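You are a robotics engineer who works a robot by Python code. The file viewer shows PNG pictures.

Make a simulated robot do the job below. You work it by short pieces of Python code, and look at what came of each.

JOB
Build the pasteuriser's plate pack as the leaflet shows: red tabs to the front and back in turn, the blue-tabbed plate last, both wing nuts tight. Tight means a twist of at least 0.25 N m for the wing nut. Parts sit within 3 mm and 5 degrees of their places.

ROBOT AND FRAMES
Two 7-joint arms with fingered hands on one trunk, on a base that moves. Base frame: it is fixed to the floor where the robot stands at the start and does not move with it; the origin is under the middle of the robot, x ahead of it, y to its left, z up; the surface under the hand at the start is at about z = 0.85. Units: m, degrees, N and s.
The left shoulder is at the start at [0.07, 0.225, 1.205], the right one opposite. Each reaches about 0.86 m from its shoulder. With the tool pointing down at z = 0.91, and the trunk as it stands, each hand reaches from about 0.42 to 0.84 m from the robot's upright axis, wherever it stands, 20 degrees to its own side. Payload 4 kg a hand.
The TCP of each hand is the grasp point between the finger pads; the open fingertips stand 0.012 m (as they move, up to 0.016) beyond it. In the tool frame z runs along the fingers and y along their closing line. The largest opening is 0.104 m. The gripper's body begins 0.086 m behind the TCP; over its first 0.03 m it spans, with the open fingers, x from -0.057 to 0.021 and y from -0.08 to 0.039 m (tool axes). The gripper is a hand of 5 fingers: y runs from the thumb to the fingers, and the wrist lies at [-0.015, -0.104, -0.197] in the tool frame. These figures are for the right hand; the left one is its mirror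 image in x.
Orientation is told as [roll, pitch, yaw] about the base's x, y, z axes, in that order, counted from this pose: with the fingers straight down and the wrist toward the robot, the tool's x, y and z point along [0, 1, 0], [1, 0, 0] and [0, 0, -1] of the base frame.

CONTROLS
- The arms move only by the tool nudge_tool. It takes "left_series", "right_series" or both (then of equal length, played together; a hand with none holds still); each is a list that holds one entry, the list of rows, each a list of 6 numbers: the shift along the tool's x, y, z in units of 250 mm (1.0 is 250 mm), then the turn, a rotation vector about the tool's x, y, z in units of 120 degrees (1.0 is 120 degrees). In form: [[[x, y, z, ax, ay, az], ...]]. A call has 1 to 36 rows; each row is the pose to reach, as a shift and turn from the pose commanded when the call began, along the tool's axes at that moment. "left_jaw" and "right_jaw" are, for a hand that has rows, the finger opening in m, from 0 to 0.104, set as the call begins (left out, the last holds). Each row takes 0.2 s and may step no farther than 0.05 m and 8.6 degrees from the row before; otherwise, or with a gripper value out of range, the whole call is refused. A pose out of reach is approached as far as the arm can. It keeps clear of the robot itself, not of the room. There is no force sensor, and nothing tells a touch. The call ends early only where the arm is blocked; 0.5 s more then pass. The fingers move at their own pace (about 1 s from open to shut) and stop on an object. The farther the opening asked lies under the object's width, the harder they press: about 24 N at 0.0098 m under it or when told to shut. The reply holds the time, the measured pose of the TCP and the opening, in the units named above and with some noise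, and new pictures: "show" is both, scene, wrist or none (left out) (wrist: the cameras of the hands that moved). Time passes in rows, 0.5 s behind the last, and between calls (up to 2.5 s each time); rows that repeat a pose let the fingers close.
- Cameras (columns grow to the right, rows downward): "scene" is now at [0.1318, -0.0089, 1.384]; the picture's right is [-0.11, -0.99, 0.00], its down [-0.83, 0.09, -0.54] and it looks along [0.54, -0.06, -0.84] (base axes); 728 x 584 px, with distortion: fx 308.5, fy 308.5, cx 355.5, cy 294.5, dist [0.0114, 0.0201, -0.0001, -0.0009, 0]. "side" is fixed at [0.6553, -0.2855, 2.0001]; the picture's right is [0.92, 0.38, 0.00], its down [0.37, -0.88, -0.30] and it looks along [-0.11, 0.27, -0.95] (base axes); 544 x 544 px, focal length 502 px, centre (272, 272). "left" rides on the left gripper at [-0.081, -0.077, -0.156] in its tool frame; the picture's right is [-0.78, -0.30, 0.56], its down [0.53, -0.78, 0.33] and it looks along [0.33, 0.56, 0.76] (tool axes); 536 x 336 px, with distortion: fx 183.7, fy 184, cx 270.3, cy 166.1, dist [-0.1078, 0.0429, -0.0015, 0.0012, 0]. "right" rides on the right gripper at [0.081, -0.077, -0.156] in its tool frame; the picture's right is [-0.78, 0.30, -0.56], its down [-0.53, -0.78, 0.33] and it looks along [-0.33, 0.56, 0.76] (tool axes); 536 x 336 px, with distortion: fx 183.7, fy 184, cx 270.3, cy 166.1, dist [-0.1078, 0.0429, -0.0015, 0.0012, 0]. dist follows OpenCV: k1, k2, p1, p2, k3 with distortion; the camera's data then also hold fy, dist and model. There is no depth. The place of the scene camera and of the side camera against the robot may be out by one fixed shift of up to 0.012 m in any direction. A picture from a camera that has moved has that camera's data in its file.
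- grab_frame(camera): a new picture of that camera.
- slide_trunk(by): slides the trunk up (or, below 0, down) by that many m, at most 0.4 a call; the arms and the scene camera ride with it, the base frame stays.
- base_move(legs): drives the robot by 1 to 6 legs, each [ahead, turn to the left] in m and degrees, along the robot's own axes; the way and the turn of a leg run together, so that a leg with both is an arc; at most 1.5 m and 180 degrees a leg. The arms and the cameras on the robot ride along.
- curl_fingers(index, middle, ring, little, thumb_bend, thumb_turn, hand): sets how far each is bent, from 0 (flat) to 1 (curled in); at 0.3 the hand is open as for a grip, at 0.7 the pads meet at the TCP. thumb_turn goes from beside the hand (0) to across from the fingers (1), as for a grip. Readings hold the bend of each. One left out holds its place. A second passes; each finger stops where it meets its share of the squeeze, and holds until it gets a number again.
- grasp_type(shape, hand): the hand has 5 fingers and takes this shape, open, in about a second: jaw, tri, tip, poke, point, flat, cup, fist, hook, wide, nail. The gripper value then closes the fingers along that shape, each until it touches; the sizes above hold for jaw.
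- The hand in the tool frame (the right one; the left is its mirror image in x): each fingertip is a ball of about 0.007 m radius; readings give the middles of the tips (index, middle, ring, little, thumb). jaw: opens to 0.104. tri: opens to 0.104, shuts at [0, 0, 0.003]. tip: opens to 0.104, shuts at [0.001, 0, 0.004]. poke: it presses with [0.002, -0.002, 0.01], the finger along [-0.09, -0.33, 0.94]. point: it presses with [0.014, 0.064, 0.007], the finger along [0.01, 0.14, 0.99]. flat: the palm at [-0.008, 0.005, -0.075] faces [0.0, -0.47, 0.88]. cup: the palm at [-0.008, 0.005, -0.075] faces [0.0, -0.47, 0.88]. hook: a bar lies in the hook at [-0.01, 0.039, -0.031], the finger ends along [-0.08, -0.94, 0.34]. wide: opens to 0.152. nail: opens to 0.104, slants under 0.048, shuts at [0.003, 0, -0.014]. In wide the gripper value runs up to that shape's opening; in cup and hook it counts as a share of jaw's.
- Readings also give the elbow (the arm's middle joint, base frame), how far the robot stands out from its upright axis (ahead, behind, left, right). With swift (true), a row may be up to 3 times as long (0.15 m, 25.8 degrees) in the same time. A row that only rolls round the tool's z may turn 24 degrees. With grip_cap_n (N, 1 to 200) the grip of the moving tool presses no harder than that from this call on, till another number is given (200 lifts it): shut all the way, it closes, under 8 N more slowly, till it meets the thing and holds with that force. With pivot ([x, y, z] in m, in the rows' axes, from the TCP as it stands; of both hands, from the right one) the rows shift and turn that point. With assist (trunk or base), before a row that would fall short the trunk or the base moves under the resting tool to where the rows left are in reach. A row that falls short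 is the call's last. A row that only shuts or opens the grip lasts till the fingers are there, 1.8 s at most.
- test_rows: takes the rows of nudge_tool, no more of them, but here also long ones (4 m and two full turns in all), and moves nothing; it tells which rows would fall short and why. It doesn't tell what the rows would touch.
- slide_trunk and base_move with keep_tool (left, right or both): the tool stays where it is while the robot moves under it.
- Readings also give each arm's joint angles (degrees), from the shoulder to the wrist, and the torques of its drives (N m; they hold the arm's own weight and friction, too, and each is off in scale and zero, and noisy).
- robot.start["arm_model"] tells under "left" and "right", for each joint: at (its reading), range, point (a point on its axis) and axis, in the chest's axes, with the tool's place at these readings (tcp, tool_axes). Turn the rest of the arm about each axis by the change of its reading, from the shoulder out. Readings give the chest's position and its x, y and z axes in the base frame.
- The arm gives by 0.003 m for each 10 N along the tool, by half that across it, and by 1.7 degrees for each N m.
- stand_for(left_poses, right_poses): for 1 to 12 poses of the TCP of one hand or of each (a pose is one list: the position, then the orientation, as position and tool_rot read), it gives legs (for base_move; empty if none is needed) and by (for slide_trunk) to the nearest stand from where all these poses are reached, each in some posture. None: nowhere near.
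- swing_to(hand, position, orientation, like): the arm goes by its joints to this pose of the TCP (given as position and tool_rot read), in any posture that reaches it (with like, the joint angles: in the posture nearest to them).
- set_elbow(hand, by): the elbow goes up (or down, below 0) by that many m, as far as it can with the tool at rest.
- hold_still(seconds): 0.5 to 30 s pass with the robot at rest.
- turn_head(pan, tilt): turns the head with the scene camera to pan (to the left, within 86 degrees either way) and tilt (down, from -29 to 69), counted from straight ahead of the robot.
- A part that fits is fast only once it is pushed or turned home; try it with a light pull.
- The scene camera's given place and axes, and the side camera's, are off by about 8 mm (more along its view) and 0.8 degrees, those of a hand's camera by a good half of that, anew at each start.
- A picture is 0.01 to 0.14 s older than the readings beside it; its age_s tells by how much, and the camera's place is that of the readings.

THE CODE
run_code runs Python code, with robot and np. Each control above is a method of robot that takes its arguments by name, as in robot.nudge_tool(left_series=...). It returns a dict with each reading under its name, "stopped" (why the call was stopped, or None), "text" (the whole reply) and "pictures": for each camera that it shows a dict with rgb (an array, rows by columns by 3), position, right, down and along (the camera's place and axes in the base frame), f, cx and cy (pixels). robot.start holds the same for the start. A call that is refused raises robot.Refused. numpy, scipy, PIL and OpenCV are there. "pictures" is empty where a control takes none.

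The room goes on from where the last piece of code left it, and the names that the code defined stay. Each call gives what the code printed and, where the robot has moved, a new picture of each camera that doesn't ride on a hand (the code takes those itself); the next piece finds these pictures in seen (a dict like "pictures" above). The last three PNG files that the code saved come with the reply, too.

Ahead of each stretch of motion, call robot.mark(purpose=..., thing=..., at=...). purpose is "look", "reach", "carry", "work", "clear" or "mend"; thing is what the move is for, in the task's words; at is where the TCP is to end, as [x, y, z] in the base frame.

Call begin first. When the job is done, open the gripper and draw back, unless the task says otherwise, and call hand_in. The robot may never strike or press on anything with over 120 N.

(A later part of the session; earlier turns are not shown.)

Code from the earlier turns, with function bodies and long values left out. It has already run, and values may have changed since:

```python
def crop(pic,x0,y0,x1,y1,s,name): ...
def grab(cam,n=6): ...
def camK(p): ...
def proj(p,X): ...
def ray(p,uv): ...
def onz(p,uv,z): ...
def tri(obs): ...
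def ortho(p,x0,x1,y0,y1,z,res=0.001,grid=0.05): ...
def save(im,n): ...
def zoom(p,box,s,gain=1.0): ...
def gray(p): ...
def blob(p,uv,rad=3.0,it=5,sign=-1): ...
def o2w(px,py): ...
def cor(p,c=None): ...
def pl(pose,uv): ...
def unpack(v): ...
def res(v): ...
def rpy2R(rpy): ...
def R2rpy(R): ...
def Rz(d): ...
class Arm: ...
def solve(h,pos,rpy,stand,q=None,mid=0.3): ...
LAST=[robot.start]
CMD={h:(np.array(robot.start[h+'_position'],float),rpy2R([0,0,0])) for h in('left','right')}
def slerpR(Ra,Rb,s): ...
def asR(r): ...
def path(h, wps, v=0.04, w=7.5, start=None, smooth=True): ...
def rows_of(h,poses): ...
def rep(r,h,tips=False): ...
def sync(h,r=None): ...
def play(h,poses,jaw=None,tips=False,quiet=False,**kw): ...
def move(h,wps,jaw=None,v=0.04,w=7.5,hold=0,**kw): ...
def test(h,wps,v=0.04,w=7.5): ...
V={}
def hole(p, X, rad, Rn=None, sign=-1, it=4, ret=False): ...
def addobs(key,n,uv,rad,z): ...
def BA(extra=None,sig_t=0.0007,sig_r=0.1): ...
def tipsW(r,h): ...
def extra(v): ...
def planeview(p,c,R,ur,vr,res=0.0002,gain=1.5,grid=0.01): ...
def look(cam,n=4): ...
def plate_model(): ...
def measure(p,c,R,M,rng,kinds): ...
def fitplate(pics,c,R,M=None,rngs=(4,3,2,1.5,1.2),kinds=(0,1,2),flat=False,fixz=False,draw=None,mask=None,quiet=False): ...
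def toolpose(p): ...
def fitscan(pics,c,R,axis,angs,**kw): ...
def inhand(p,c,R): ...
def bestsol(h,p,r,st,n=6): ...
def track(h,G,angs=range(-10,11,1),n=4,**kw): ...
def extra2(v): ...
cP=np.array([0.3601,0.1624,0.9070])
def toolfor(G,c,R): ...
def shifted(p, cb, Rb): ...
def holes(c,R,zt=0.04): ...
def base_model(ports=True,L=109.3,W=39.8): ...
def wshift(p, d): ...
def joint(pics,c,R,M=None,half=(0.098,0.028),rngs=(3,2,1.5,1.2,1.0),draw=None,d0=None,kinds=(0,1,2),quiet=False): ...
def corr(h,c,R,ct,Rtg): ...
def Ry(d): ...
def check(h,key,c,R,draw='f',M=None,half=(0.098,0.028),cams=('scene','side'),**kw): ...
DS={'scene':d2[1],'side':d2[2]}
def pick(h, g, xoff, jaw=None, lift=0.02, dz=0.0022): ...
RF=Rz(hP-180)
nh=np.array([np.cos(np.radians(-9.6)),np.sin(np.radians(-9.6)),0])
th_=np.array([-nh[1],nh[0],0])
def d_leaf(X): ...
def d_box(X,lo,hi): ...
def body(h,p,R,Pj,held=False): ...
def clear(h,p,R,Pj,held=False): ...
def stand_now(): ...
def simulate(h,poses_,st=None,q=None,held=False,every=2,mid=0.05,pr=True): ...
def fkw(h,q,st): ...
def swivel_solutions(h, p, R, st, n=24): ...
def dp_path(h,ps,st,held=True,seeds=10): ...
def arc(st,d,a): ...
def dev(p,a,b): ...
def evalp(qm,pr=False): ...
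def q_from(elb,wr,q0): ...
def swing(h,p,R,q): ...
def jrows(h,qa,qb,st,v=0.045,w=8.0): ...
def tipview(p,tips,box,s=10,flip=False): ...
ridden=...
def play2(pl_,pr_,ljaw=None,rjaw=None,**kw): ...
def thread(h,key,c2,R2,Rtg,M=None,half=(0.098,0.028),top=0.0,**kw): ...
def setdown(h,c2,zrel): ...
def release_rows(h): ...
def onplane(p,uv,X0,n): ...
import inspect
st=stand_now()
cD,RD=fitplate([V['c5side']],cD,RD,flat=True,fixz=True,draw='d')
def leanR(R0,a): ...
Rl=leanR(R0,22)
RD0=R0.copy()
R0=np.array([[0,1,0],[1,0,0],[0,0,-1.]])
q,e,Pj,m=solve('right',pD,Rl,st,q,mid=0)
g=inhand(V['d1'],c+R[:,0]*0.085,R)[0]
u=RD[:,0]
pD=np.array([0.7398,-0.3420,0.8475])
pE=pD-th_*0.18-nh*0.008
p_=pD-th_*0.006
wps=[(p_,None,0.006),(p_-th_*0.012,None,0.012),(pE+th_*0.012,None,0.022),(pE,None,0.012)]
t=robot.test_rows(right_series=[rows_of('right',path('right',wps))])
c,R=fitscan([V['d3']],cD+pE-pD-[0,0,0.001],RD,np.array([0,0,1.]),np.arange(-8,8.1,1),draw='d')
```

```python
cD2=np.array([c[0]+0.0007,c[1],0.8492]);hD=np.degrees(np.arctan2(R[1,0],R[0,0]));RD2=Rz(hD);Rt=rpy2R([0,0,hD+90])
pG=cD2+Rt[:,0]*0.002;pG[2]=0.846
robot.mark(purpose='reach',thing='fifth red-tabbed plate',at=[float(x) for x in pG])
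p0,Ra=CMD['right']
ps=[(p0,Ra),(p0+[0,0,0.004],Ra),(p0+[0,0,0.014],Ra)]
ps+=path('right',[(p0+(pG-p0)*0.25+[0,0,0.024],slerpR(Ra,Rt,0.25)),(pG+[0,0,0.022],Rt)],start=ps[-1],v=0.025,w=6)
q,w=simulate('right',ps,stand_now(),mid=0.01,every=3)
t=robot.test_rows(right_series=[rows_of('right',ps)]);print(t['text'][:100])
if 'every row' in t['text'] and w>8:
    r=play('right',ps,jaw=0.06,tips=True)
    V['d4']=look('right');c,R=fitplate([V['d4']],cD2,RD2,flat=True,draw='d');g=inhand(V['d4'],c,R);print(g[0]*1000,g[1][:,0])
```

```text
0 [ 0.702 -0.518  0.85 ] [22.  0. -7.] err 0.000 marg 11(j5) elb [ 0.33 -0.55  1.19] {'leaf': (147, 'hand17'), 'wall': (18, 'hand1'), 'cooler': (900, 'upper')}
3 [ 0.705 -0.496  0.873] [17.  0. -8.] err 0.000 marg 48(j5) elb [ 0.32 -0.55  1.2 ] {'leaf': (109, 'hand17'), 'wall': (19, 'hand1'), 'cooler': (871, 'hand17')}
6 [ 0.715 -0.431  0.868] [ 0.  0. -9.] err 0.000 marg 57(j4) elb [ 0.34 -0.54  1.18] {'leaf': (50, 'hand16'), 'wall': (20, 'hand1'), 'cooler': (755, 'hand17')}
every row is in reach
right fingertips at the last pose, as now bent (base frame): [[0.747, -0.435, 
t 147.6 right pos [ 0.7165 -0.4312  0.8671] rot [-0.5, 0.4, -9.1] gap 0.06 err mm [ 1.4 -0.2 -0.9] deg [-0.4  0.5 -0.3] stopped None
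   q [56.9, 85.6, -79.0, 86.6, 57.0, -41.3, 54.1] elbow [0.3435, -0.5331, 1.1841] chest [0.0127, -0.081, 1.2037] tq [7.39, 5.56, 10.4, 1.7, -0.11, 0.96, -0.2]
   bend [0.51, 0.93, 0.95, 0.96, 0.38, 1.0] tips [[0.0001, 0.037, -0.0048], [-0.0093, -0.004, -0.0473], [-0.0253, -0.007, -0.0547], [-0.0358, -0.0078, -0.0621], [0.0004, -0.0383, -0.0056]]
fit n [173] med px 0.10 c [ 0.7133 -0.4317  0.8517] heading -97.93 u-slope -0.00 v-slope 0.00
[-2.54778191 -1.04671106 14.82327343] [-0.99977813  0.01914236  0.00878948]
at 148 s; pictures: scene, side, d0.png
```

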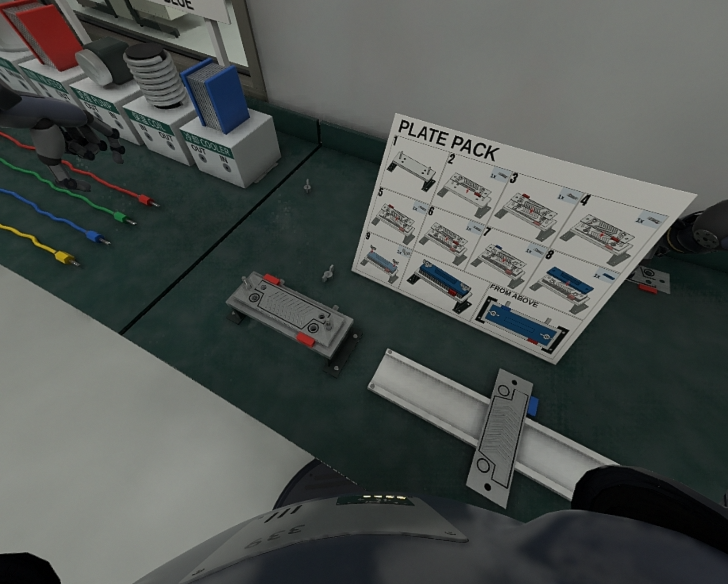

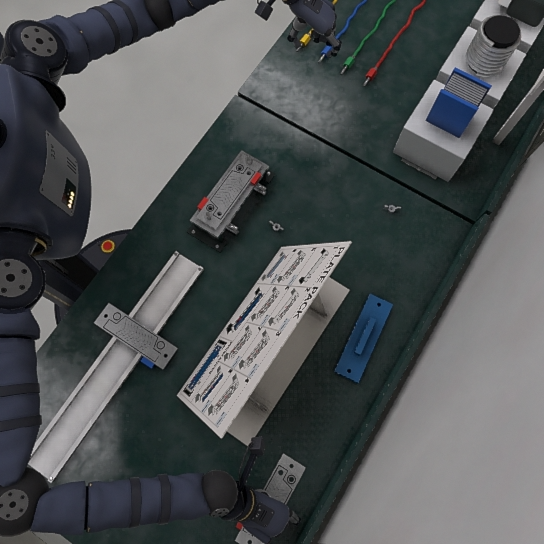

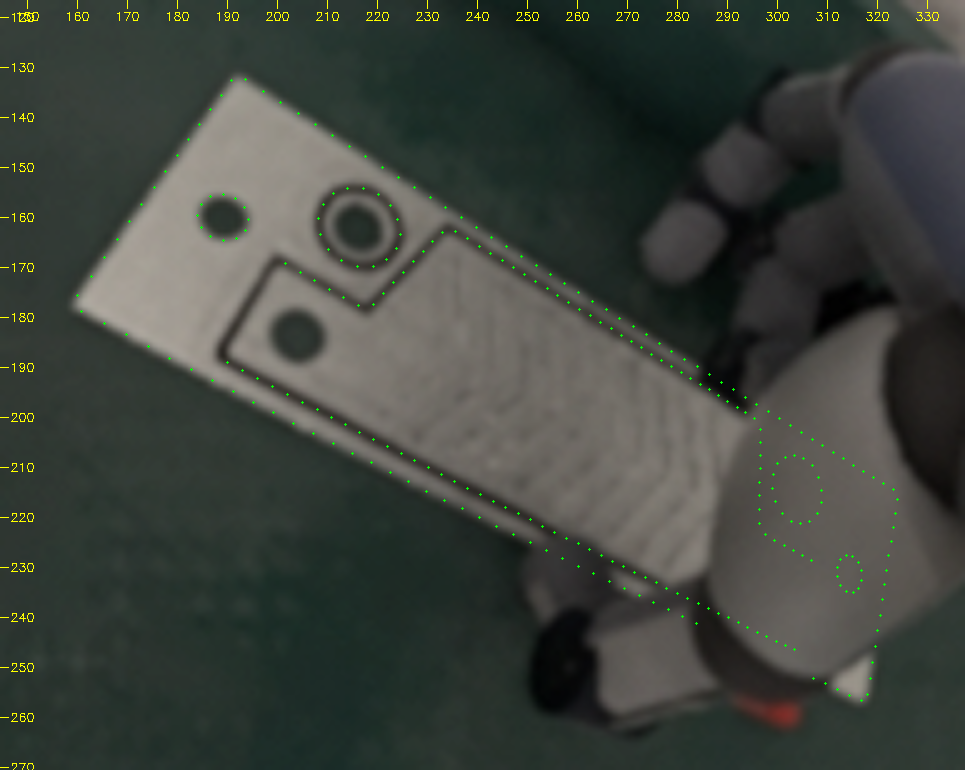

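```python
p0,Rt=CMD['right'];p1=p0+Rt@np.array([g[0][0]+0.002,g[0][1]+0.0005,0]);p1[2]=0.846;Rt=Rz(1.0)@Rt
r=move('right',[(p1+[0,0,0.008],Rt,0.014),(p1,None,0.004)],tips=True)
r=move('right',[(p1-[0,0,0.0035],None,0.002)],jaw=0.0,hold=3,tips=True,grip_cap_n=200)
if 0.046<r['right_finger_gap']<0.056:
    robot.mark(purpose='carry',thing='fifth red-tabbed plate',at=[0.36,0.162,0.923])
    r=move('right',[(p1+[0,0,0.012],None,0.006),(p1+[0,0,0.045]-th_*0.025-nh*0.005,None,0.015)],tips=True)
    GD=(np.array([-0.002,0.0,-0.003]),Rt.T@R)
    pc,c,R,GD=track('right',GD,draw='c')
```

```text
t 148.9 right pos [ 0.7145 -0.4313  0.8532] rot [-0.3, 0.0, -7.9] gap 0.0594 err mm [0.  0.1 7.2] deg [-0.3  0.  -0.1] stopped None
   q [55.2, 84.6, -79.7, 84.8, 56.7, -38.0, 53.8] elbow [0.3465, -0.5333, 1.1766] chest [0.01, -0.0795, 1.2035] tq [3.42, 3.01, 4.92, 1.87, 0.13, 0.16, -0.43]
   bend [0.51, 0.93, 0.95, 0.96, 0.38, 1.0] tips [[0.0003, 0.0356, -0.0045], [-0.0093, -0.004, -0.0473], [-0.0253, -0.007, -0.0547], [-0.0358, -0.0078, -0.0621], [0.0003, -0.0389, -0.0072]]
t 150.0 right pos [ 0.7154 -0.4322  0.8458] rot [-0.3, 0.1, -7.8] gap 0.0494 err mm [ 0.9 -0.8  3.3] deg [-0.3  0.1  0. ] stopped None
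   q [54.6, 84.2, -80.0, 84.4, 56.0, -37.2, 54.5] elbow [0.3484, -0.5338, 1.1762] chest [0.0115, -0.081, 1.2037] tq [5.7, 4.1, 7.53, 2.17, 0.05, 0.57, -0.34]
   bend [0.59, 0.95, 0.97, 0.98, 0.38, 1.0] tips [[0.0004, 0.0321, -0.0125], [-0.0089, -0.004, -0.0504], [-0.0236, -0.0071, -0.0579], [-0.036, -0.008, -0.0642], [0.0016, -0.033, -0.013]]
t 151.7 right pos [ 0.7061 -0.4555  0.8912] rot [-0.3, 0.4, -7.8] gap 0.05 err mm [ 0.7 -0.2  0.2] deg [-0.2  0.4  0. ] stopped None
   q [56.5, 90.2, -77.3, 87.9, 62.7, -40.1, 47.2] elbow [0.3241, -0.5447, 1.197] chest [0.0119, -0.0803, 1.204] tq [6.97, 4.69, 10.35, 1.8, -0.06, 0.78, -0.13]
   bend [0.59, 0.97, 0.99, 1.0, 0.38, 1.0] tips [[0.0006, 0.0317, -0.0122], [-0.0088, -0.0029, -0.0535], [-0.0253, -0.0049, -0.062], [-0.0356, -0.0072, -0.0663], [0.0012, -0.0312, -0.0126]]
fit n [168] med px 0.11 c [ 0.7044 -0.4549  0.8944] heading -98.29 u-slope 3.00 v-slope 0.40
in hand [-1.4 -0.3 -5.3] u axis [-0.999 -0.009 -0.045] n [ 0.045 -0.013 -0.999]
at 152 s; pictures: scene, side, c0.png
```

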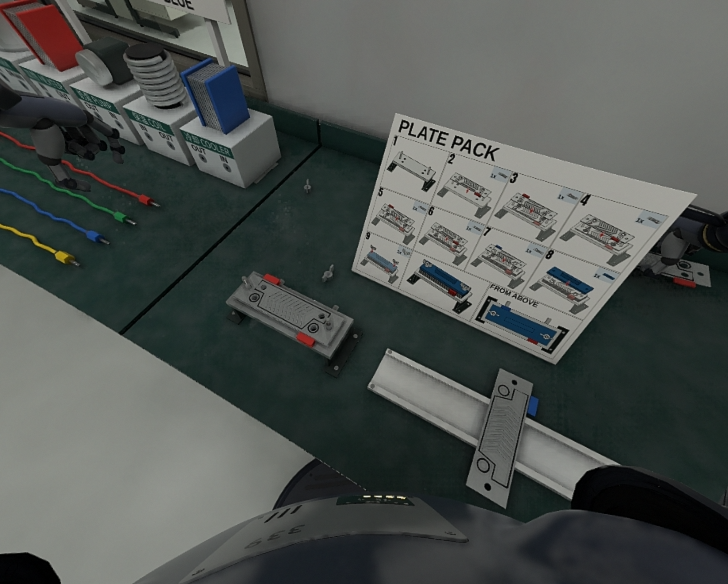

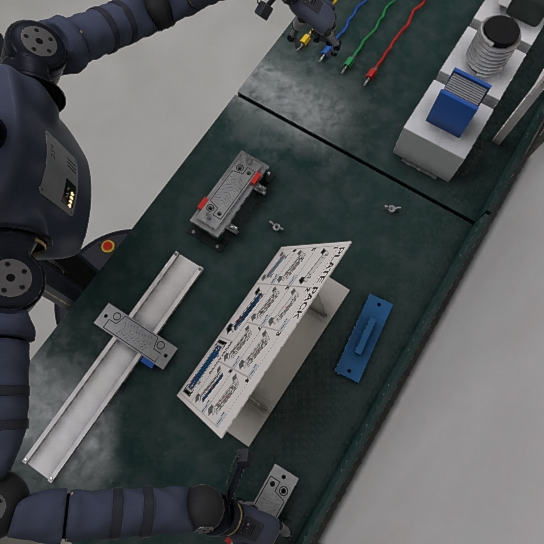

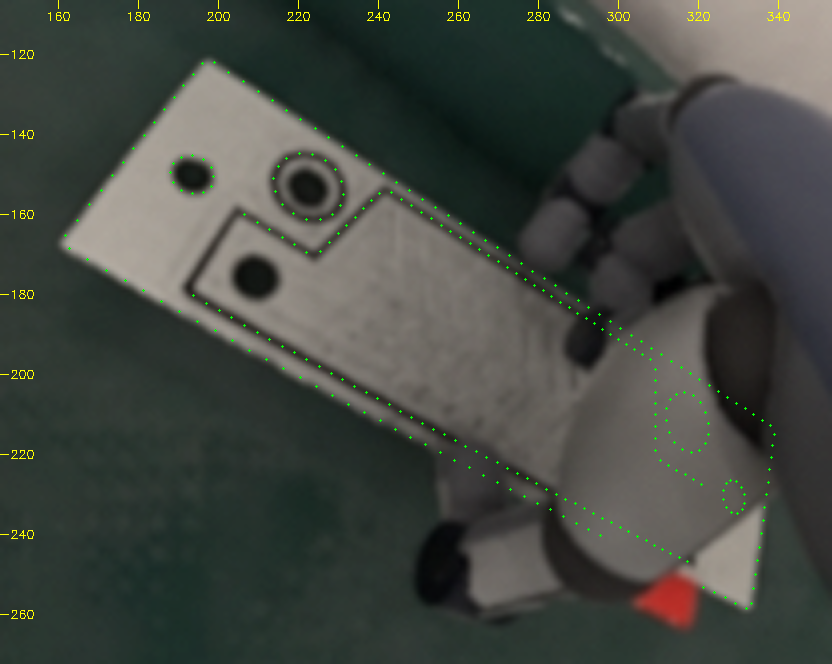

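```python
st=stand_now()
def tostand(poses,sa,sb):
    # poses given for stand sa -> the same relative poses for stand sb
    D=Rz(sb[2]-sa[2]);return [(D@(p-[sa[0],sa[1],sa[3]])+[sb[0],sb[1],sb[3]],D@R) for p,R in poses]
pH,RH=toolfor(GD,cP+[0,0,0.052],RF);print(pH,R2rpy(RH))
pU=CMD['right'][0]+[0,0,0.05]-th_*0.02-nh*0.02;RU=CMD['right'][1]
for d,a in [(-0.2,0),(-0.2,-10),(-0.2,-20),(-0.25,-15),(-0.25,-25),(-0.17,0)]:
    s2=arc(st,d,a);p1,R1=tostand([(pU,RU)],st,s2)[0]
    wps=[((0.37,-0.42,0.985),[0,0,0]),((0.35,-0.1,0.99),[0,0,0]),(pH+[0,-0.02,0.025],RH),(pH,RH),(pH-[0,0,0.04],RH)]
    ps=path('right',wps,start=(p1,R1),v=0.045)
    q,e,Pj,m=solve('right',pU,RU,st,np.radians(LAST[0]['right_joint angles']),mid=0.02)
    q,w=simulate('right',ps,s2,q,held=True,pr=False)
    t=robot.test_rows(right_series=[rows_of('right',[(pU,RU)]+tostand(ps,s2,st))])
    print(d,a,np.round(s2,3),p1.round(3),len(ps),'clear',w,np.degrees(q).round(),t['text'].split('\n')[0][:250])
```

```text
[0.36058888 0.16394606 0.9537649 ] [ 2.56488314  0.7570436  -9.17559172]
-0.2 0 [-0.169 -0.165 24.91   1.204] [ 0.501 -0.556  0.941] 21 clear 62 [ 83.  -7. -97.  61.  51. -88. 107.] every row is in reach
-0.2 -10 [-0.176 -0.148 14.91   1.204] [ 0.416 -0.65   0.941] 22 clear 86 [ 79. -19. -93.  50.  46. -85.  98.] every row is in reach
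-0.2 -20 [-0.18  -0.131  4.91   1.204] [ 0.316 -0.729  0.941] 24 clear 89 [ 76. -23. -90.  40.  41. -82.  90.] right hand would fall short: row 23, 24, 25 (row 23: the arm would meet the robot's body; short by 0.019 m and 1.0 degrees; no clear posture reaches the last pose from here; it does with the tool turned by [15.0, 3.0, 0.0] degrees about the base axes
-0.25 -15 [-0.226 -0.155  9.91   1.204] [ 0.32  -0.706  0.941] 23 clear 89 [ 78. -23. -88.  26.  42. -76.  84.] right hand would fall short: row 22, 23, 24 (row 22: the arm would meet the robot's body; short by 0.022 m and 1.0 degrees; no clear posture reaches the last pose from here; it does with the tool turned by [30.0, 3.0, -1.0] degrees about the base axe
-0.25 -25 [-0.23  -0.134 -0.09   1.204] [ 0.212 -0.772  0.941] 25 clear 89 [ 77. -23. -89.  35.  41. -79.  85.] right hand would fall short: row 23, 24, 25, 26 (row 23: the arm would meet the robot's body; short by 0.028 m and 1.0 degrees; no clear posture reaches the last pose from here; with assist the robot looks for a place from which the rows are in reach
-0.17 0 [-0.142 -0.152 24.91   1.204] [ 0.528 -0.543  0.941] 21 clear 53 [  85.   -5. -100.   70.   53.  -91.  113.] every row is in reach
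at 152 s; pictures: scene, side
```

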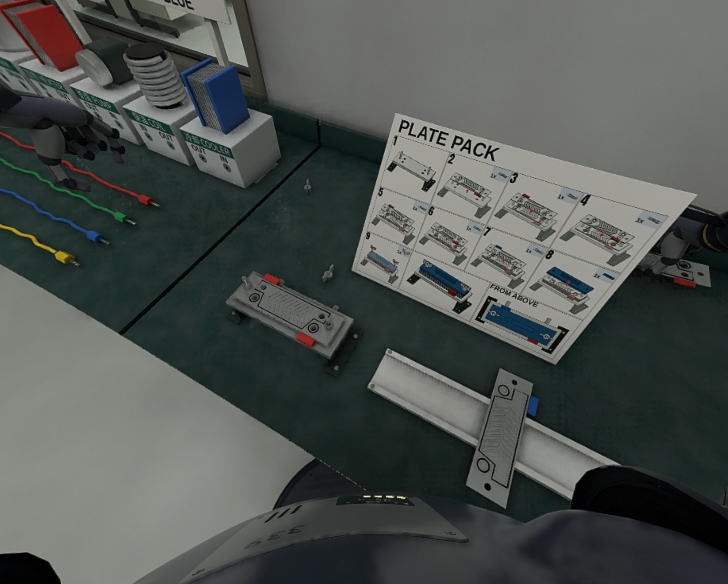

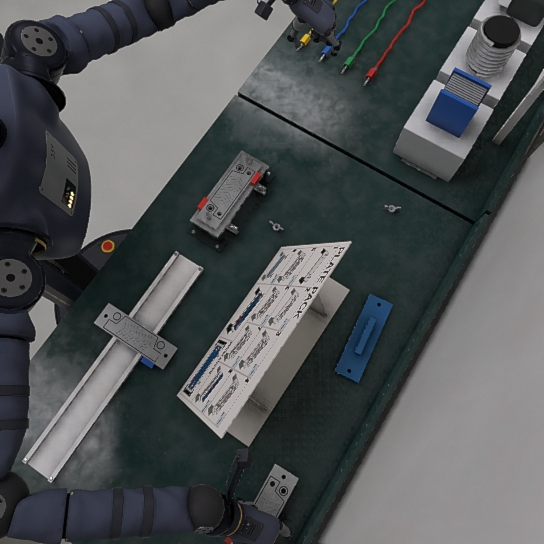

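```python
r=move('right',[(pU,RU)],v=0.022)
r=robot.base_move(legs=[[-0.2,0]]);LAST[0]=r;print(r['stopped'],r['text'][-260:]);ridden('left');ridden('right');rep(r,'right');DS['scene']=np.zeros(6)
pc,c,R,GD=track('right',GD)
pH,RH=toolfor(GD,cP+[0,0,0.052],RF);print(pH,R2rpy(RH))
wps=[((0.37,-0.42,0.985),[0,0,0]),((0.35,-0.1,0.99),[0,0,0]),(pH+[0,-0.02,0.025],RH,0.04)]
ps=path('right',wps,v=0.042);q,w=simulate('right',ps,held=True,pr=False);print(w)
t=robot.test_rows(right_series=[rows_of('right',ps+path('right',[(pH,RH),(pH-[0,0,0.04],RH)],start=ps[-1]))]);print(t['text'][:200])
if 'every row' in t['text'] and w>30 and r['right_finger_gap']>0.046:
    r=play('right',ps,tips=True)
    pc,c,R,GD=track('right',GD)
    pH,RH=toolfor(GD,cP+[0,0,0.052],RF);print(pH,R2rpy(RH))
    r=move('right',[(pH,RH)],v=0.012)
    c2,R2=check('right','d5',cP+[0,0,0.052],RF)
```

```text
t 152.8 right pos [ 0.6826 -0.4715  0.9402] rot [-0.3, 0.3, -7.8] gap 0.0502 err mm [ 0.3  0.1 -0.8] deg [-0.3  0.3  0. ] stopped None
   q [58.2, 97.7, -74.0, 94.0, 67.9, -44.1, 42.6] elbow [0.2937, -0.5602, 1.2208] chest [0.0118, -0.0802, 1.204] tq [5.63, 5.33, 11.0, 1.69, -0.03, 0.91, -0.36]
None -0.699, 0.241]
robot x, y, heading: [-0.1679, -0.1637, 25.1]
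stands out: [0.686, 0.27, 0.53, 0.702]
chest position: [-0.168, -0.1652, 1.2033]
chest axes: [[0.9063, 0.4225, -0.0009], [-0.4225, 0.9063, 0.0001], [0.0009, 0.0003, 1.0]]
head pan, tilt: [-6.4, 57.1]
t 155.0 right pos [ 0.5005 -0.5551  0.9392] rot [-0.5, 0.3, -7.7] gap 0.0513 err mm [-0.2 -0.5 -1.8] deg [-0.5  0.4 -0. ] stopped None
   q [58.1, 97.6, -74.0, 94.0, 68.0, -44.1, 42.5] elbow [0.1137, -0.6475, 1.2204] chest [-0.168, -0.1652, 1.2033] tq [5.1, 5.01, 10.81, 1.26, -0.22, 0.96, -0.21]
fit n [156] med px 0.10 c [ 0.5006 -0.5555  0.943 ] heading -98.26 u-slope 3.51 v-slope 0.77
in hand [-1.4 -0.2 -4.7] u axis [-0.999 -0.011 -0.051] n [ 0.051 -0.021 -0.998]
[0.36040508 0.16396509 0.95433441] [ 2.91355237  1.21854258 -9.06102109]
62
every row is in reach
right fingertips at the last pose, as now bent (base frame): [[0.392, 0.158, 0.922], [0.357, 0.152, 0.968], [0.354, 0.136, 0.974], [0.351, 0.124, 0.979], [0.329, 0.168, 0.923]]
t 159.5 right pos [0.3617 0.144  0.9765] rot [2.7, 1.6, -9.0] gap 0.0516 err mm [ 1.3  0.  -2.8] deg [-0.2  0.4  0.1] stopped None
   q [82.3, -1.9, -84.4, 69.7, 45.5, -98.9, 102.2] elbow [0.2708, -0.171, 1.165] chest [-0.169, -0.165, 1.2068] tq [16.75, -2.97, 9.5, 3.88, -0.39, 0.45, -0.21]
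   bend [0.59, 1.0, 1.0, 1.0, 0.39, 1.0] tips [[0.0012, 0.031, -0.0119], [-0.0094, -0.0036, -0.058], [-0.0256, -0.0035, -0.0657], [-0.0369, -0.005, -0.07], [0.0001, -0.0321, -0.0116]]
fit n [136] med px 0.10 c [0.3611 0.1432 0.9776] heading -99.24 u-slope 1.46 v-slope -0.80
in hand [-1.5  0.6 -4.3] u axis [-0.998 -0.007 -0.069] n [ 0.069 -0.015 -0.998]
[0.3597315  0.16432624 0.95479102] [ 3.94837688  0.87516922 -9.30536875]
t 161.1 right pos [0.3603 0.1643 0.9504] rot [3.5, 0.9, -9.5] gap 0.0516 err mm [ 0.6 -0.  -4.4] deg [-0.4  0.1 -0.2] stopped None
   q [82.6, -5.3, -89.7, 64.2, 47.1, -93.7, 104.9] elbow [0.2598, -0.1561, 1.1642] chest [-0.1687, -0.1644, 1.207] tq [17.14, -2.58, 8.52, 2.97, -0.43, 0.3, -0.23]
joint c [0.3609 0.161  0.9546] heading -99.82 u-slope 0.56 v-slope -0.26
  left hole (along+left, across+front, above tip): [-1.3 -1.2  6.7]  right hole: [-1.3 -0.9  8.4]
   right (75, 0.1, 136, 0.1) [ 2.5 -1.2 -2.1] [-0.04 -0.09 -0.08]
   scene (114, 0.1, 183, 0.11) [-1.6 -1.4 -1.6] [-0.06  0.09 -0.02]
   side (78, 0.22, 181, 0.1) [ 0.   0.2 -0.8] [-0.01  0.01 -0.02]
joint c [0.3608 0.1616 0.953 ] heading -99.78 u-slope 0.44 v-slope -0.59
  left hole (along+left, across+front, above tip): [-0.7 -0.9  5.3]  right hole: [-0.6 -0.7  6.6]
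at 161 s; pictures: scene, side, f0.png, f1.png, f2.png
```

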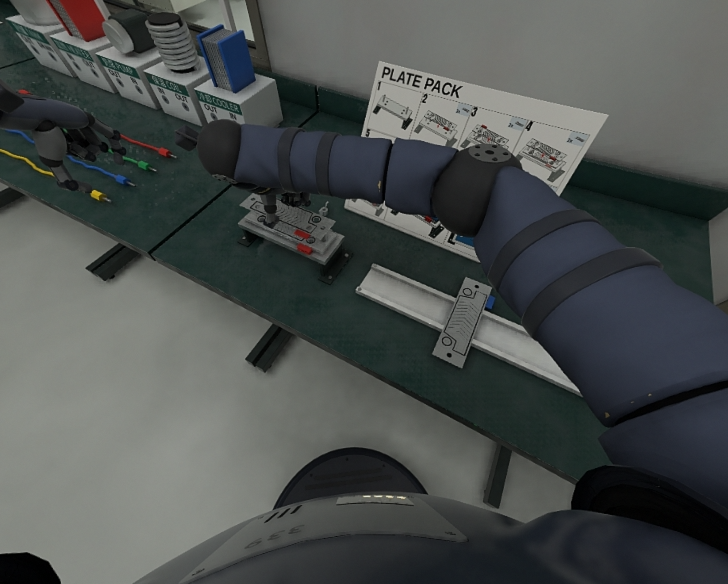

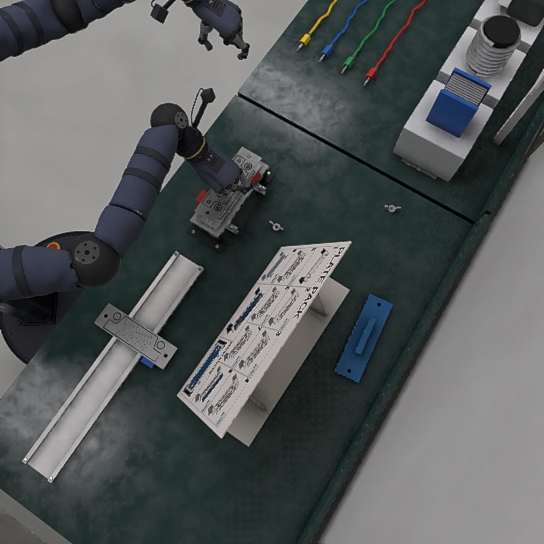

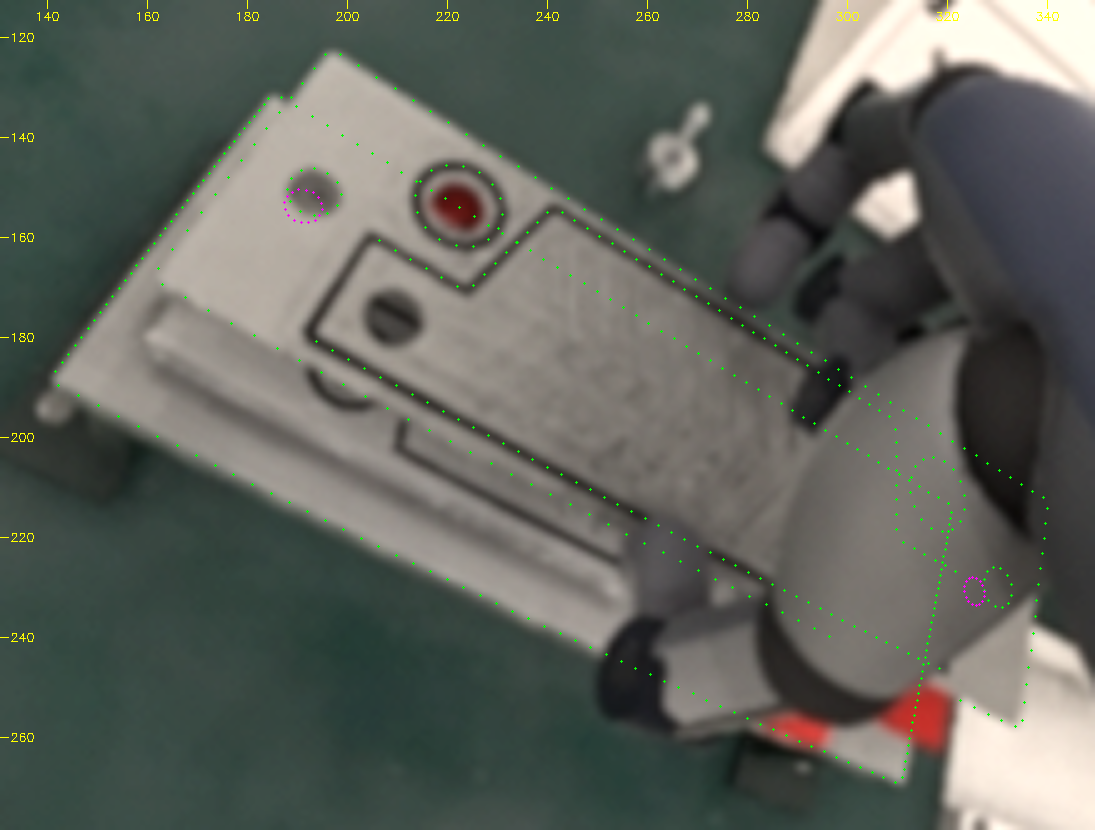

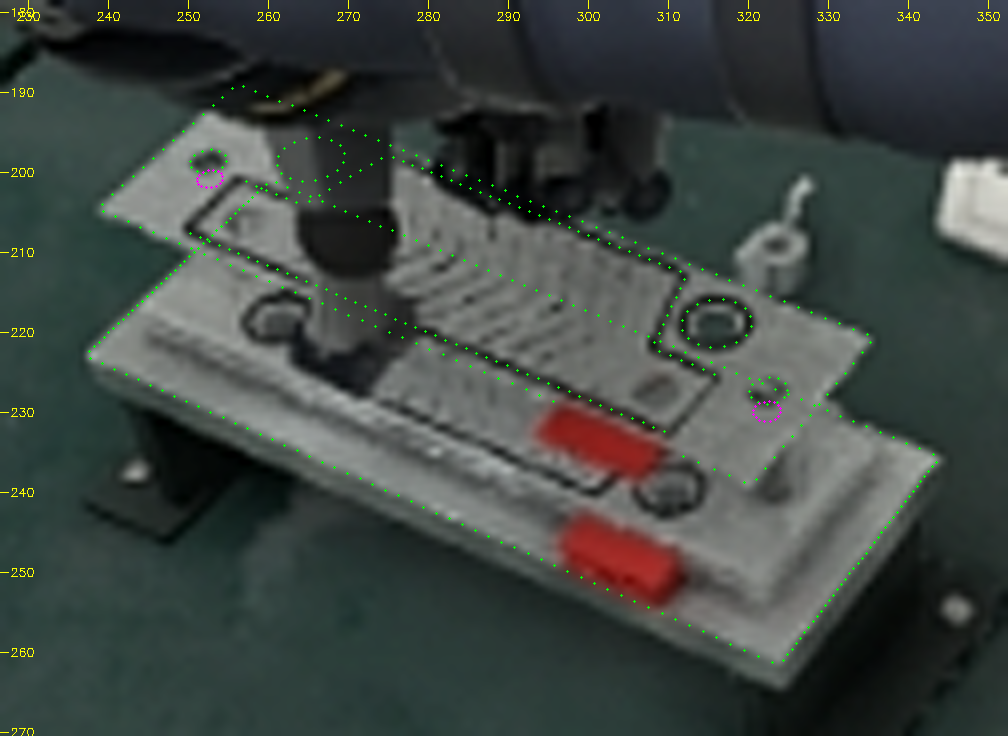

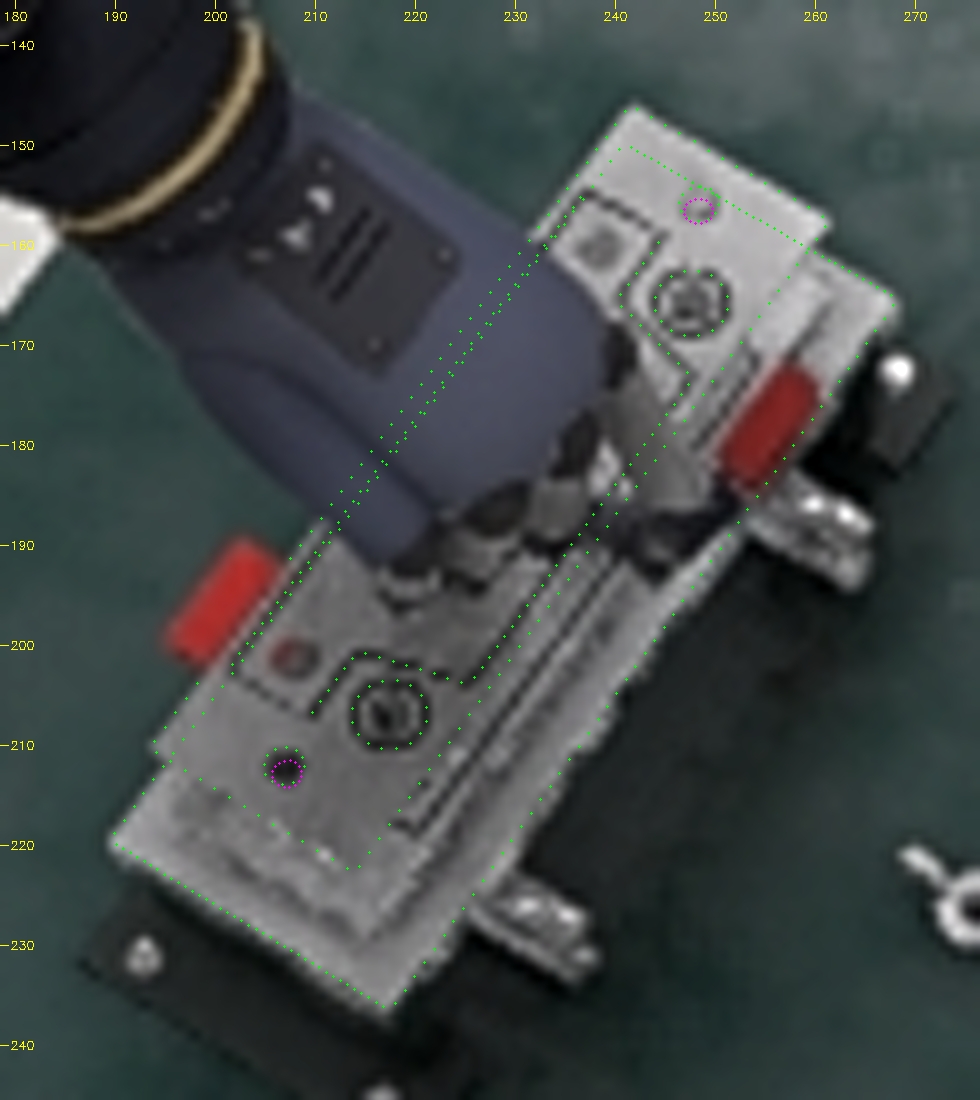

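```python
c2,R2,ok=thread('right','d6',c2,R2,RF);print(ok)
if ok:
    r=setdown('right',c2,0.9235)
    c3,R3=check('right','d7',cP+[0,0,0.0165],RF)
```

```text
t 162.5 right pos [0.36   0.1632 0.9377] rot [4.1, 0.8, -9.5] gap 0.0516 err mm [ 1.  -1.9 -4.1] deg [-0.2  0.6 -0.3] stopped None
   q [81.2, -5.0, -90.3, 64.7, 45.8, -92.6, 106.1] elbow [0.2587, -0.1564, 1.1557] chest [-0.1686, -0.1644, 1.207] tq [16.85, -3.67, 8.77, 2.42, -0.35, 0.38, -0.26]
   bend [0.59, 1.0, 1.0, 1.0, 0.39, 1.0] tips [[0.0012, 0.031, -0.0119], [-0.0094, -0.0036, -0.058], [-0.0256, -0.0035, -0.0657], [-0.0369, -0.005, -0.07], [0.0001, -0.0321, -0.0116]]
joint c [0.3609 0.1612 0.9383] heading -99.96 u-slope 0.29 v-slope 0.15
  left hole (along+left, across+front, above tip): [-1.1 -1.4 -9.2]  right hole: [-1.1 -0.6 -8.3]
   right (84, 0.1, 139, 0.1) [ 0.8 -1.6 -3.8] [-0.   -0.06 -0.06]
   scene (109, 0.1, 190, 0.11) [-1.4 -1.2 -2.1] [-0.    0.06 -0.02]
   side (70, 0.22, 202, 0.1) [-0.   0.3 -0.8] [-0.01  0.01 -0.01]
joint c [0.3603 0.1614 0.9396] heading -99.78 u-slope -0.08 v-slope -0.72
  left hole (along+left, across+front, above tip): [-0.9 -0.5 -7.3]  right hole: [-0.9 -0.2 -7.6]
True
t 163.4 right pos [0.359  0.1644 0.9214] rot [4.1, 0.8, -9.5] gap 0.0516 err mm [-0.  -0.7 -4.3] deg [-0.2  0.6 -0.3] stopped None
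   q [79.6, -5.4, -90.9, 63.7, 44.7, -91.4, 106.4] elbow [0.2622, -0.1571, 1.1445] chest [-0.1686, -0.1644, 1.207] tq [16.2, -3.65, 8.57, 3.29, -0.41, 0.38, -0.21]
joint c [0.361  0.1647 0.9243] heading -99.77 u-slope -0.21 v-slope 0.53
  left hole (along+left, across+front, above tip): [  2.4  -0.6 -22.4]  right hole: [  2.4  -0.4 -23. ]
   right (72, 0.09, 147, 0.09) [ 0.5 -2.9 -1.3] [-0.07  0.02 -0.04]
   scene (93, 0.11, 176, 0.16) [-1.2 -1.5 -1.9] [-0.06 -0.02 -0.01]
   side (130, 0.17, 165, 0.12) [ 0.1  0.1 -0.9] [-0.02  0.   -0.02]
joint c [0.3604 0.1615 0.9239] heading -99.83 u-slope -0.23 v-slope 0.24
  left hole (along+left, across+front, above tip): [ -0.8  -0.6 -22.8]  right hole: [ -0.8  -0.2 -23.4]
at 163 s; pictures: scene, side, f0.png, f1.png, f2.png
```

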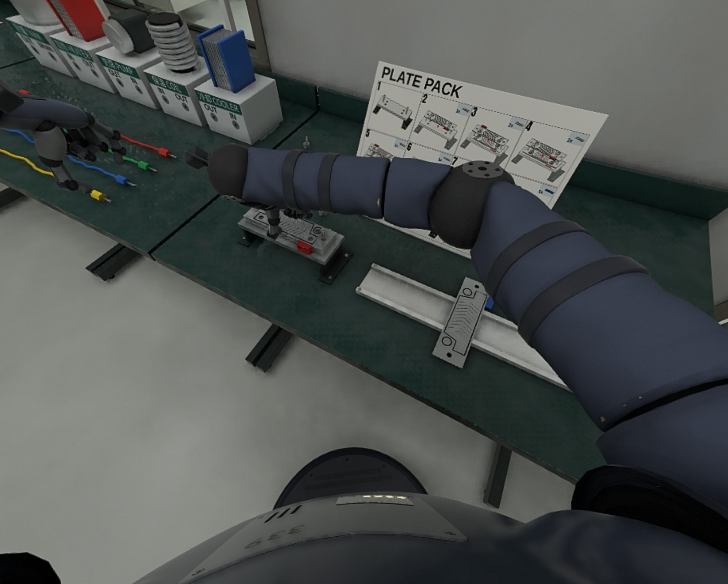

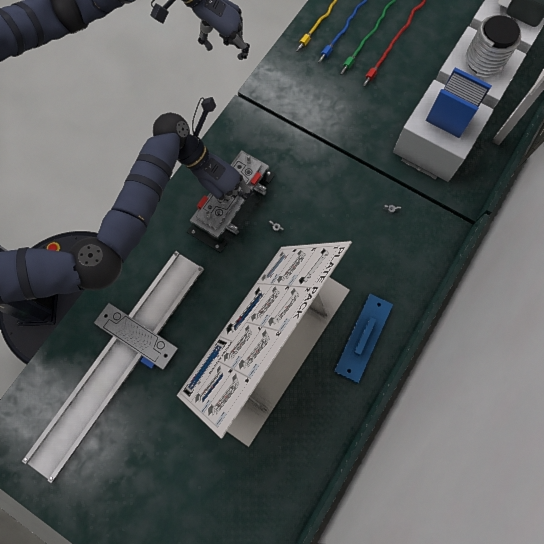

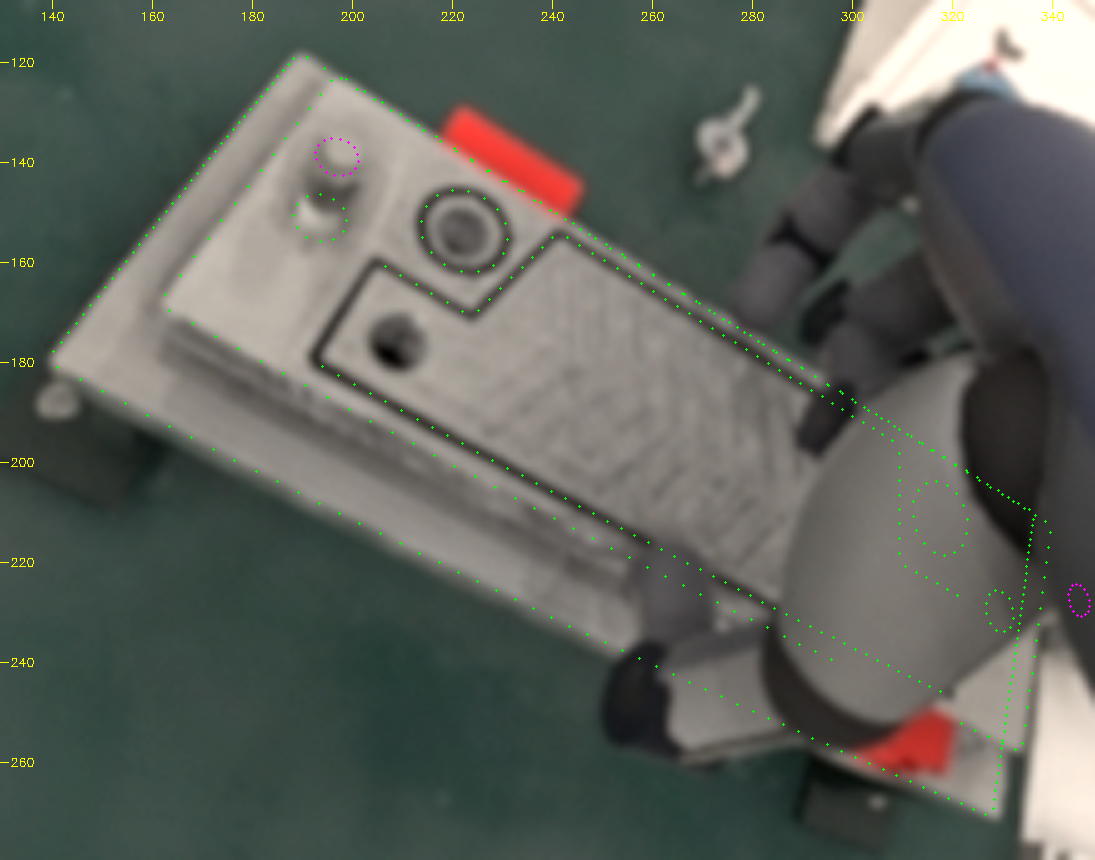

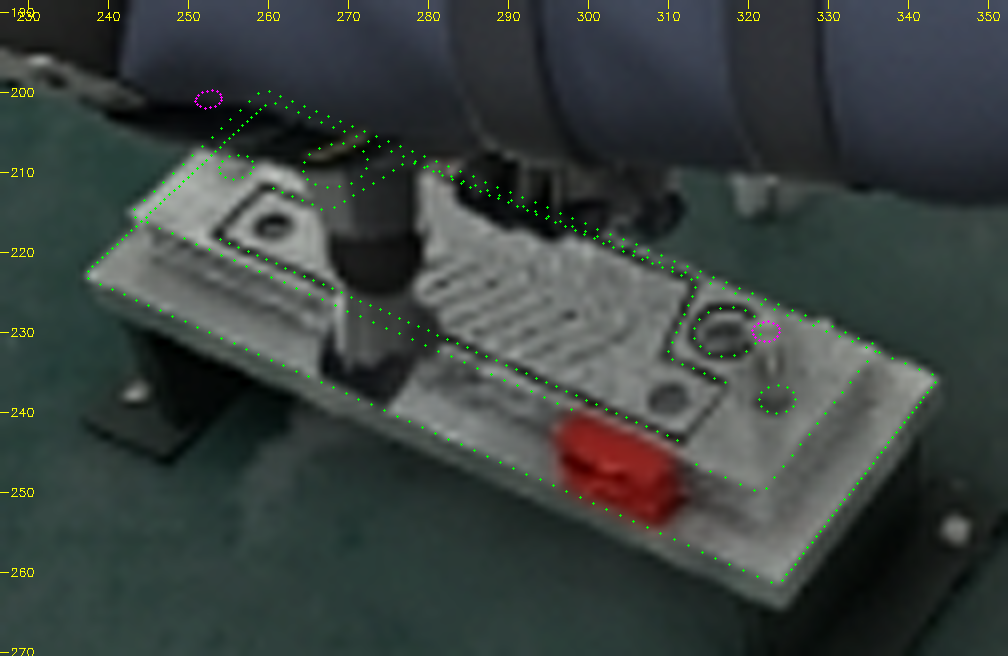

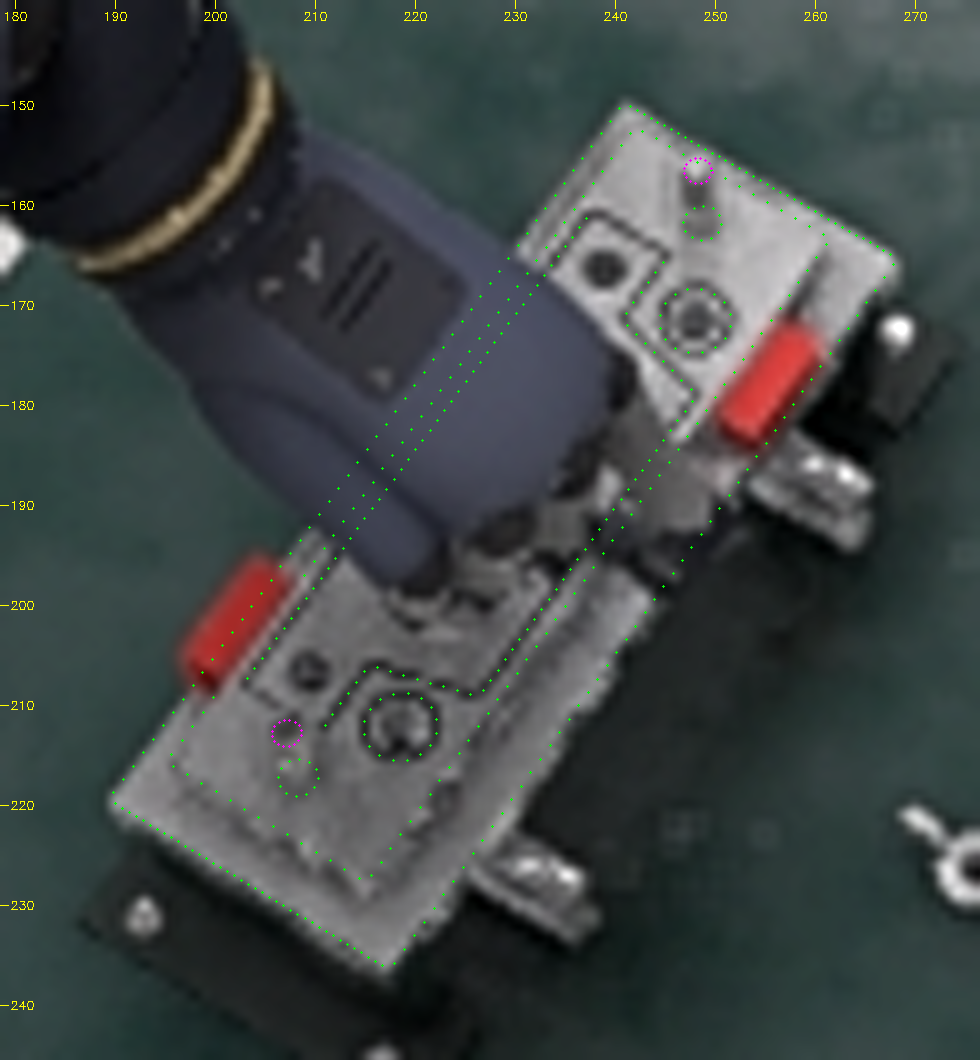

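```python
st=stand_now()
cF=np.array([0.2948,-0.228,0.860]);RFb=Rz(-9.7)
pF=cF.copy();pF[2]=0.857
for s2 in [(-0.077,-0.123,0),(-0.077,-0.123,-5),(-0.076,-0.073,0),(-0.076,-0.073,-8),(-0.10,-0.135,-3),(-0.10,-0.135,-10),(-0.06,-0.115,0)]:
    s2=(*s2,st[3]);p1,R1=tostand([CMD['left']],st,s2)[0]
    wps=[((0.38,0.05,1.02),[0,0,-60]),(pF+[0,0.02,0.06],[0,0,-99.7]),(pF,[0,0,-99.7])]
    ps=path('left',wps,start=(p1,R1),v=0.06,w=12)
    wps2=[(pF+[0,0,0.06],None),((0.33,-0.02,0.99),[0,0,-50]),(cP+[0,0,0.065],[0,0,-9.7]),(cP+[0,0,0.015],None)]
    ps2=path('left',wps2,start=ps[-1],v=0.06,w=12)
    q,w=simulate('left',ps,s2,np.radians(LAST[0]['left_joint angles']),pr=False);q2,w2=simulate('left',ps2,s2,q,held=True,pr=False)
    t=robot.test_rows(left_series=[rows_of('left',tostand(ps+ps2,s2,st))])
    print(np.round(s2,3),p1.round(2),len(ps),len(ps2),'clear',w,w2,np.degrees(q).round(),np.degrees(q2).round(),t['text'].split('\n')[0][:200])
```

```text
[-0.077 -0.123  0.     1.207] [0.55 0.23 1.05] 12 11 clear 101 79 [ 56.  16. -80. 102.  71. -61. -21.] [ 51.  80. -67. 132.  45. -57.  53.] left hand would fall short: row 6, 7, 8, 9, 10, 11, 12, 13, 14, 15, 16 (row 6: the arm would meet the other arm; short by 0.029 m and 4.0 degrees; another posture of the arm reaches the last pose; wit
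[-0.077 -0.123 -5.     1.207] [0.57 0.17 1.05] 11 11 clear 61 79 [ 54.  22. -77. 107.  68. -62. -18.] [ 46.  89. -66. 135.  44. -52.  57.] every row is in reach
[-0.076 -0.073  0.     1.207] [0.55 0.28 1.05] 12 11 clear 115 79 [ 58.   8. -82.  95.  70. -60. -19.] [ 56.  72. -73. 135.  40. -65.  60.] left hand would fall short: row 4, 5, 6, 7, 8, 9, 10, 11, 12, 13, 14, 15, 16, 17, 18, 19, 20 (row 4: the arm would meet the other arm; short by 0.024 m and 3.0 degrees; another posture of the arm reac
[-0.076 -0.073 -8.     1.207] [0.59 0.19 1.05] 12 11 clear 57 79 [ 56.  17. -79. 103.  66. -60. -13.] [ 49.  85. -69. 140.  38. -60.  66.] left hand would fall short: row 13 (row 13: the arm would meet the other arm; short by 0.023 m and 0.0 degrees; another posture of the arm reaches the last pose; with assist the robot looks for a plac
[-0.1   -0.135 -3.     1.207] [0.54 0.18 1.05] 11 11 clear 84 79 [ 55.  21. -76. 102.  73. -62. -24.] [ 48.  84. -65. 129.  48. -53.  50.] left hand would fall short: row 6, 7, 8, 9, 10, 12, 13, 14 (row 6: the arm would meet the other arm; short by 0.022 m and 3.0 degrees; another posture of the arm reaches the last pose; with assist the
[ -0.1    -0.135 -10.      1.207] [0.57 0.1  1.05] 11 11 clear 51 79 [ 51.  29. -72. 108.  70. -62. -20.] [ 42.  97. -65. 133.  45. -45.  58.] every row is in reach
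[-0.06  -0.115  0.     1.207] [0.56 0.24 1.05] 12 11 clear 95 79 [ 56.  15. -81. 104.  69. -61. -18.] [ 50.  81. -68. 136.  43. -58.  56.] every row is in reach
at 163 s; pictures: scene, side
```

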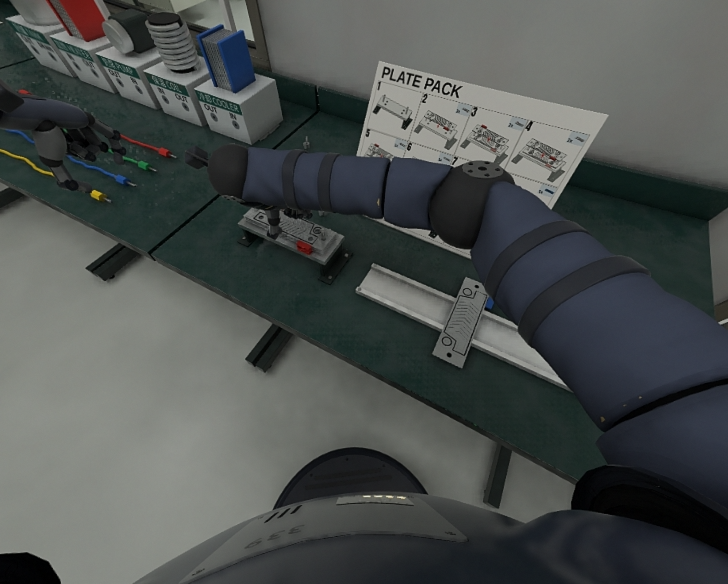

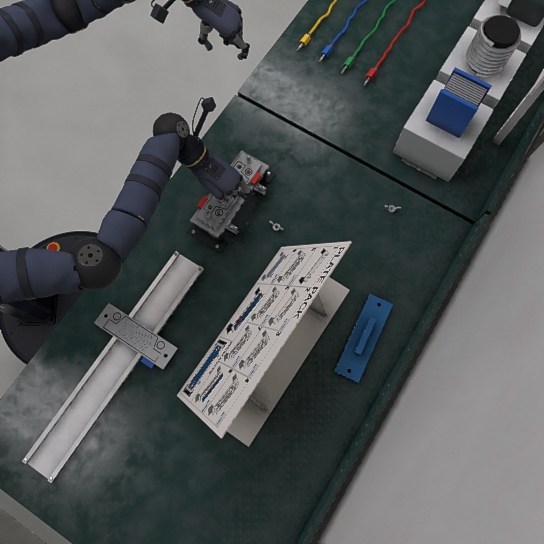

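```python
robot.mark(purpose='clear',thing='fifth red-tabbed plate',at=[0.357,-0.44,1.03])
ps=release_rows('right');ps+=path('right',[((0.35,-0.08,1.02),[0,0,5]),((0.357,-0.44,1.03),[0,0,20])],start=ps[-1],v=0.047)
q,w=simulate('right',ps,pr=False);t=robot.test_rows(right_series=[rows_of('right',ps)]);print(w,t['text'][:100])
r=play('right',ps,jaw=0.06)
V['s']=look('scene');V['sd']=look('side')
c,R,ds=joint([V['s'],V['sd']],cP+[0,0,0.0145],RF,d0=[DS['scene'],DS['side']],draw='f')
# the blue-tabbed plate
cF,RFb=fitplate([V['sd']],cF,RFb,flat=True,fixz=True);cF_,RF_=fitplate([V['s']],cF,RFb,flat=True,fixz=True)
```

```text
118 every row is in reach
right fingertips at the last pose, as now bent (base frame): [[0.388, -0.429, 
t 168.5 right pos [ 0.3589 -0.439   1.0295] rot [-0.3, 0.3, 20.2] gap 0.0596 err mm [ 1.9  1.  -0.5] deg [-0.4  0.2  0.2] stopped None
   q [89.2, 114.4, -84.6, 128.4, 79.9, -59.0, 22.2] elbow [0.0122, -0.6689, 1.2056] chest [-0.1681, -0.1635, 1.2047] tq [-0.13, -2.19, 9.56, 2.15, -0.1, 1.08, -0.11]
   scene (98, 0.1, 260, 0.11) [-1.  -1.1 -2.5] [ 0.02  0.04 -0.01]
   side (150, 0.1, 251, 0.1) [-0.   0.4 -1.2] [-0.02 -0.   -0.01]
joint c [0.36   0.1625 0.9216] heading -99.83 u-slope 0.12 v-slope -0.03
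  left hole (along+left, across+front, above tip): [  0.1  -0.1 -25.6]  right hole: [  0.1   0.3 -25.3]
fit n [258] med px 0.10 c [ 0.2949 -0.2284  0.86  ] heading -9.62 u-slope -0.00 v-slope 0.00
fit n [245] med px 0.10 c [ 0.299  -0.2258  0.86  ] heading -9.63 u-slope 0.00 v-slope -0.00
at 168 s; pictures: scene, side, f0.png, f1.png
```

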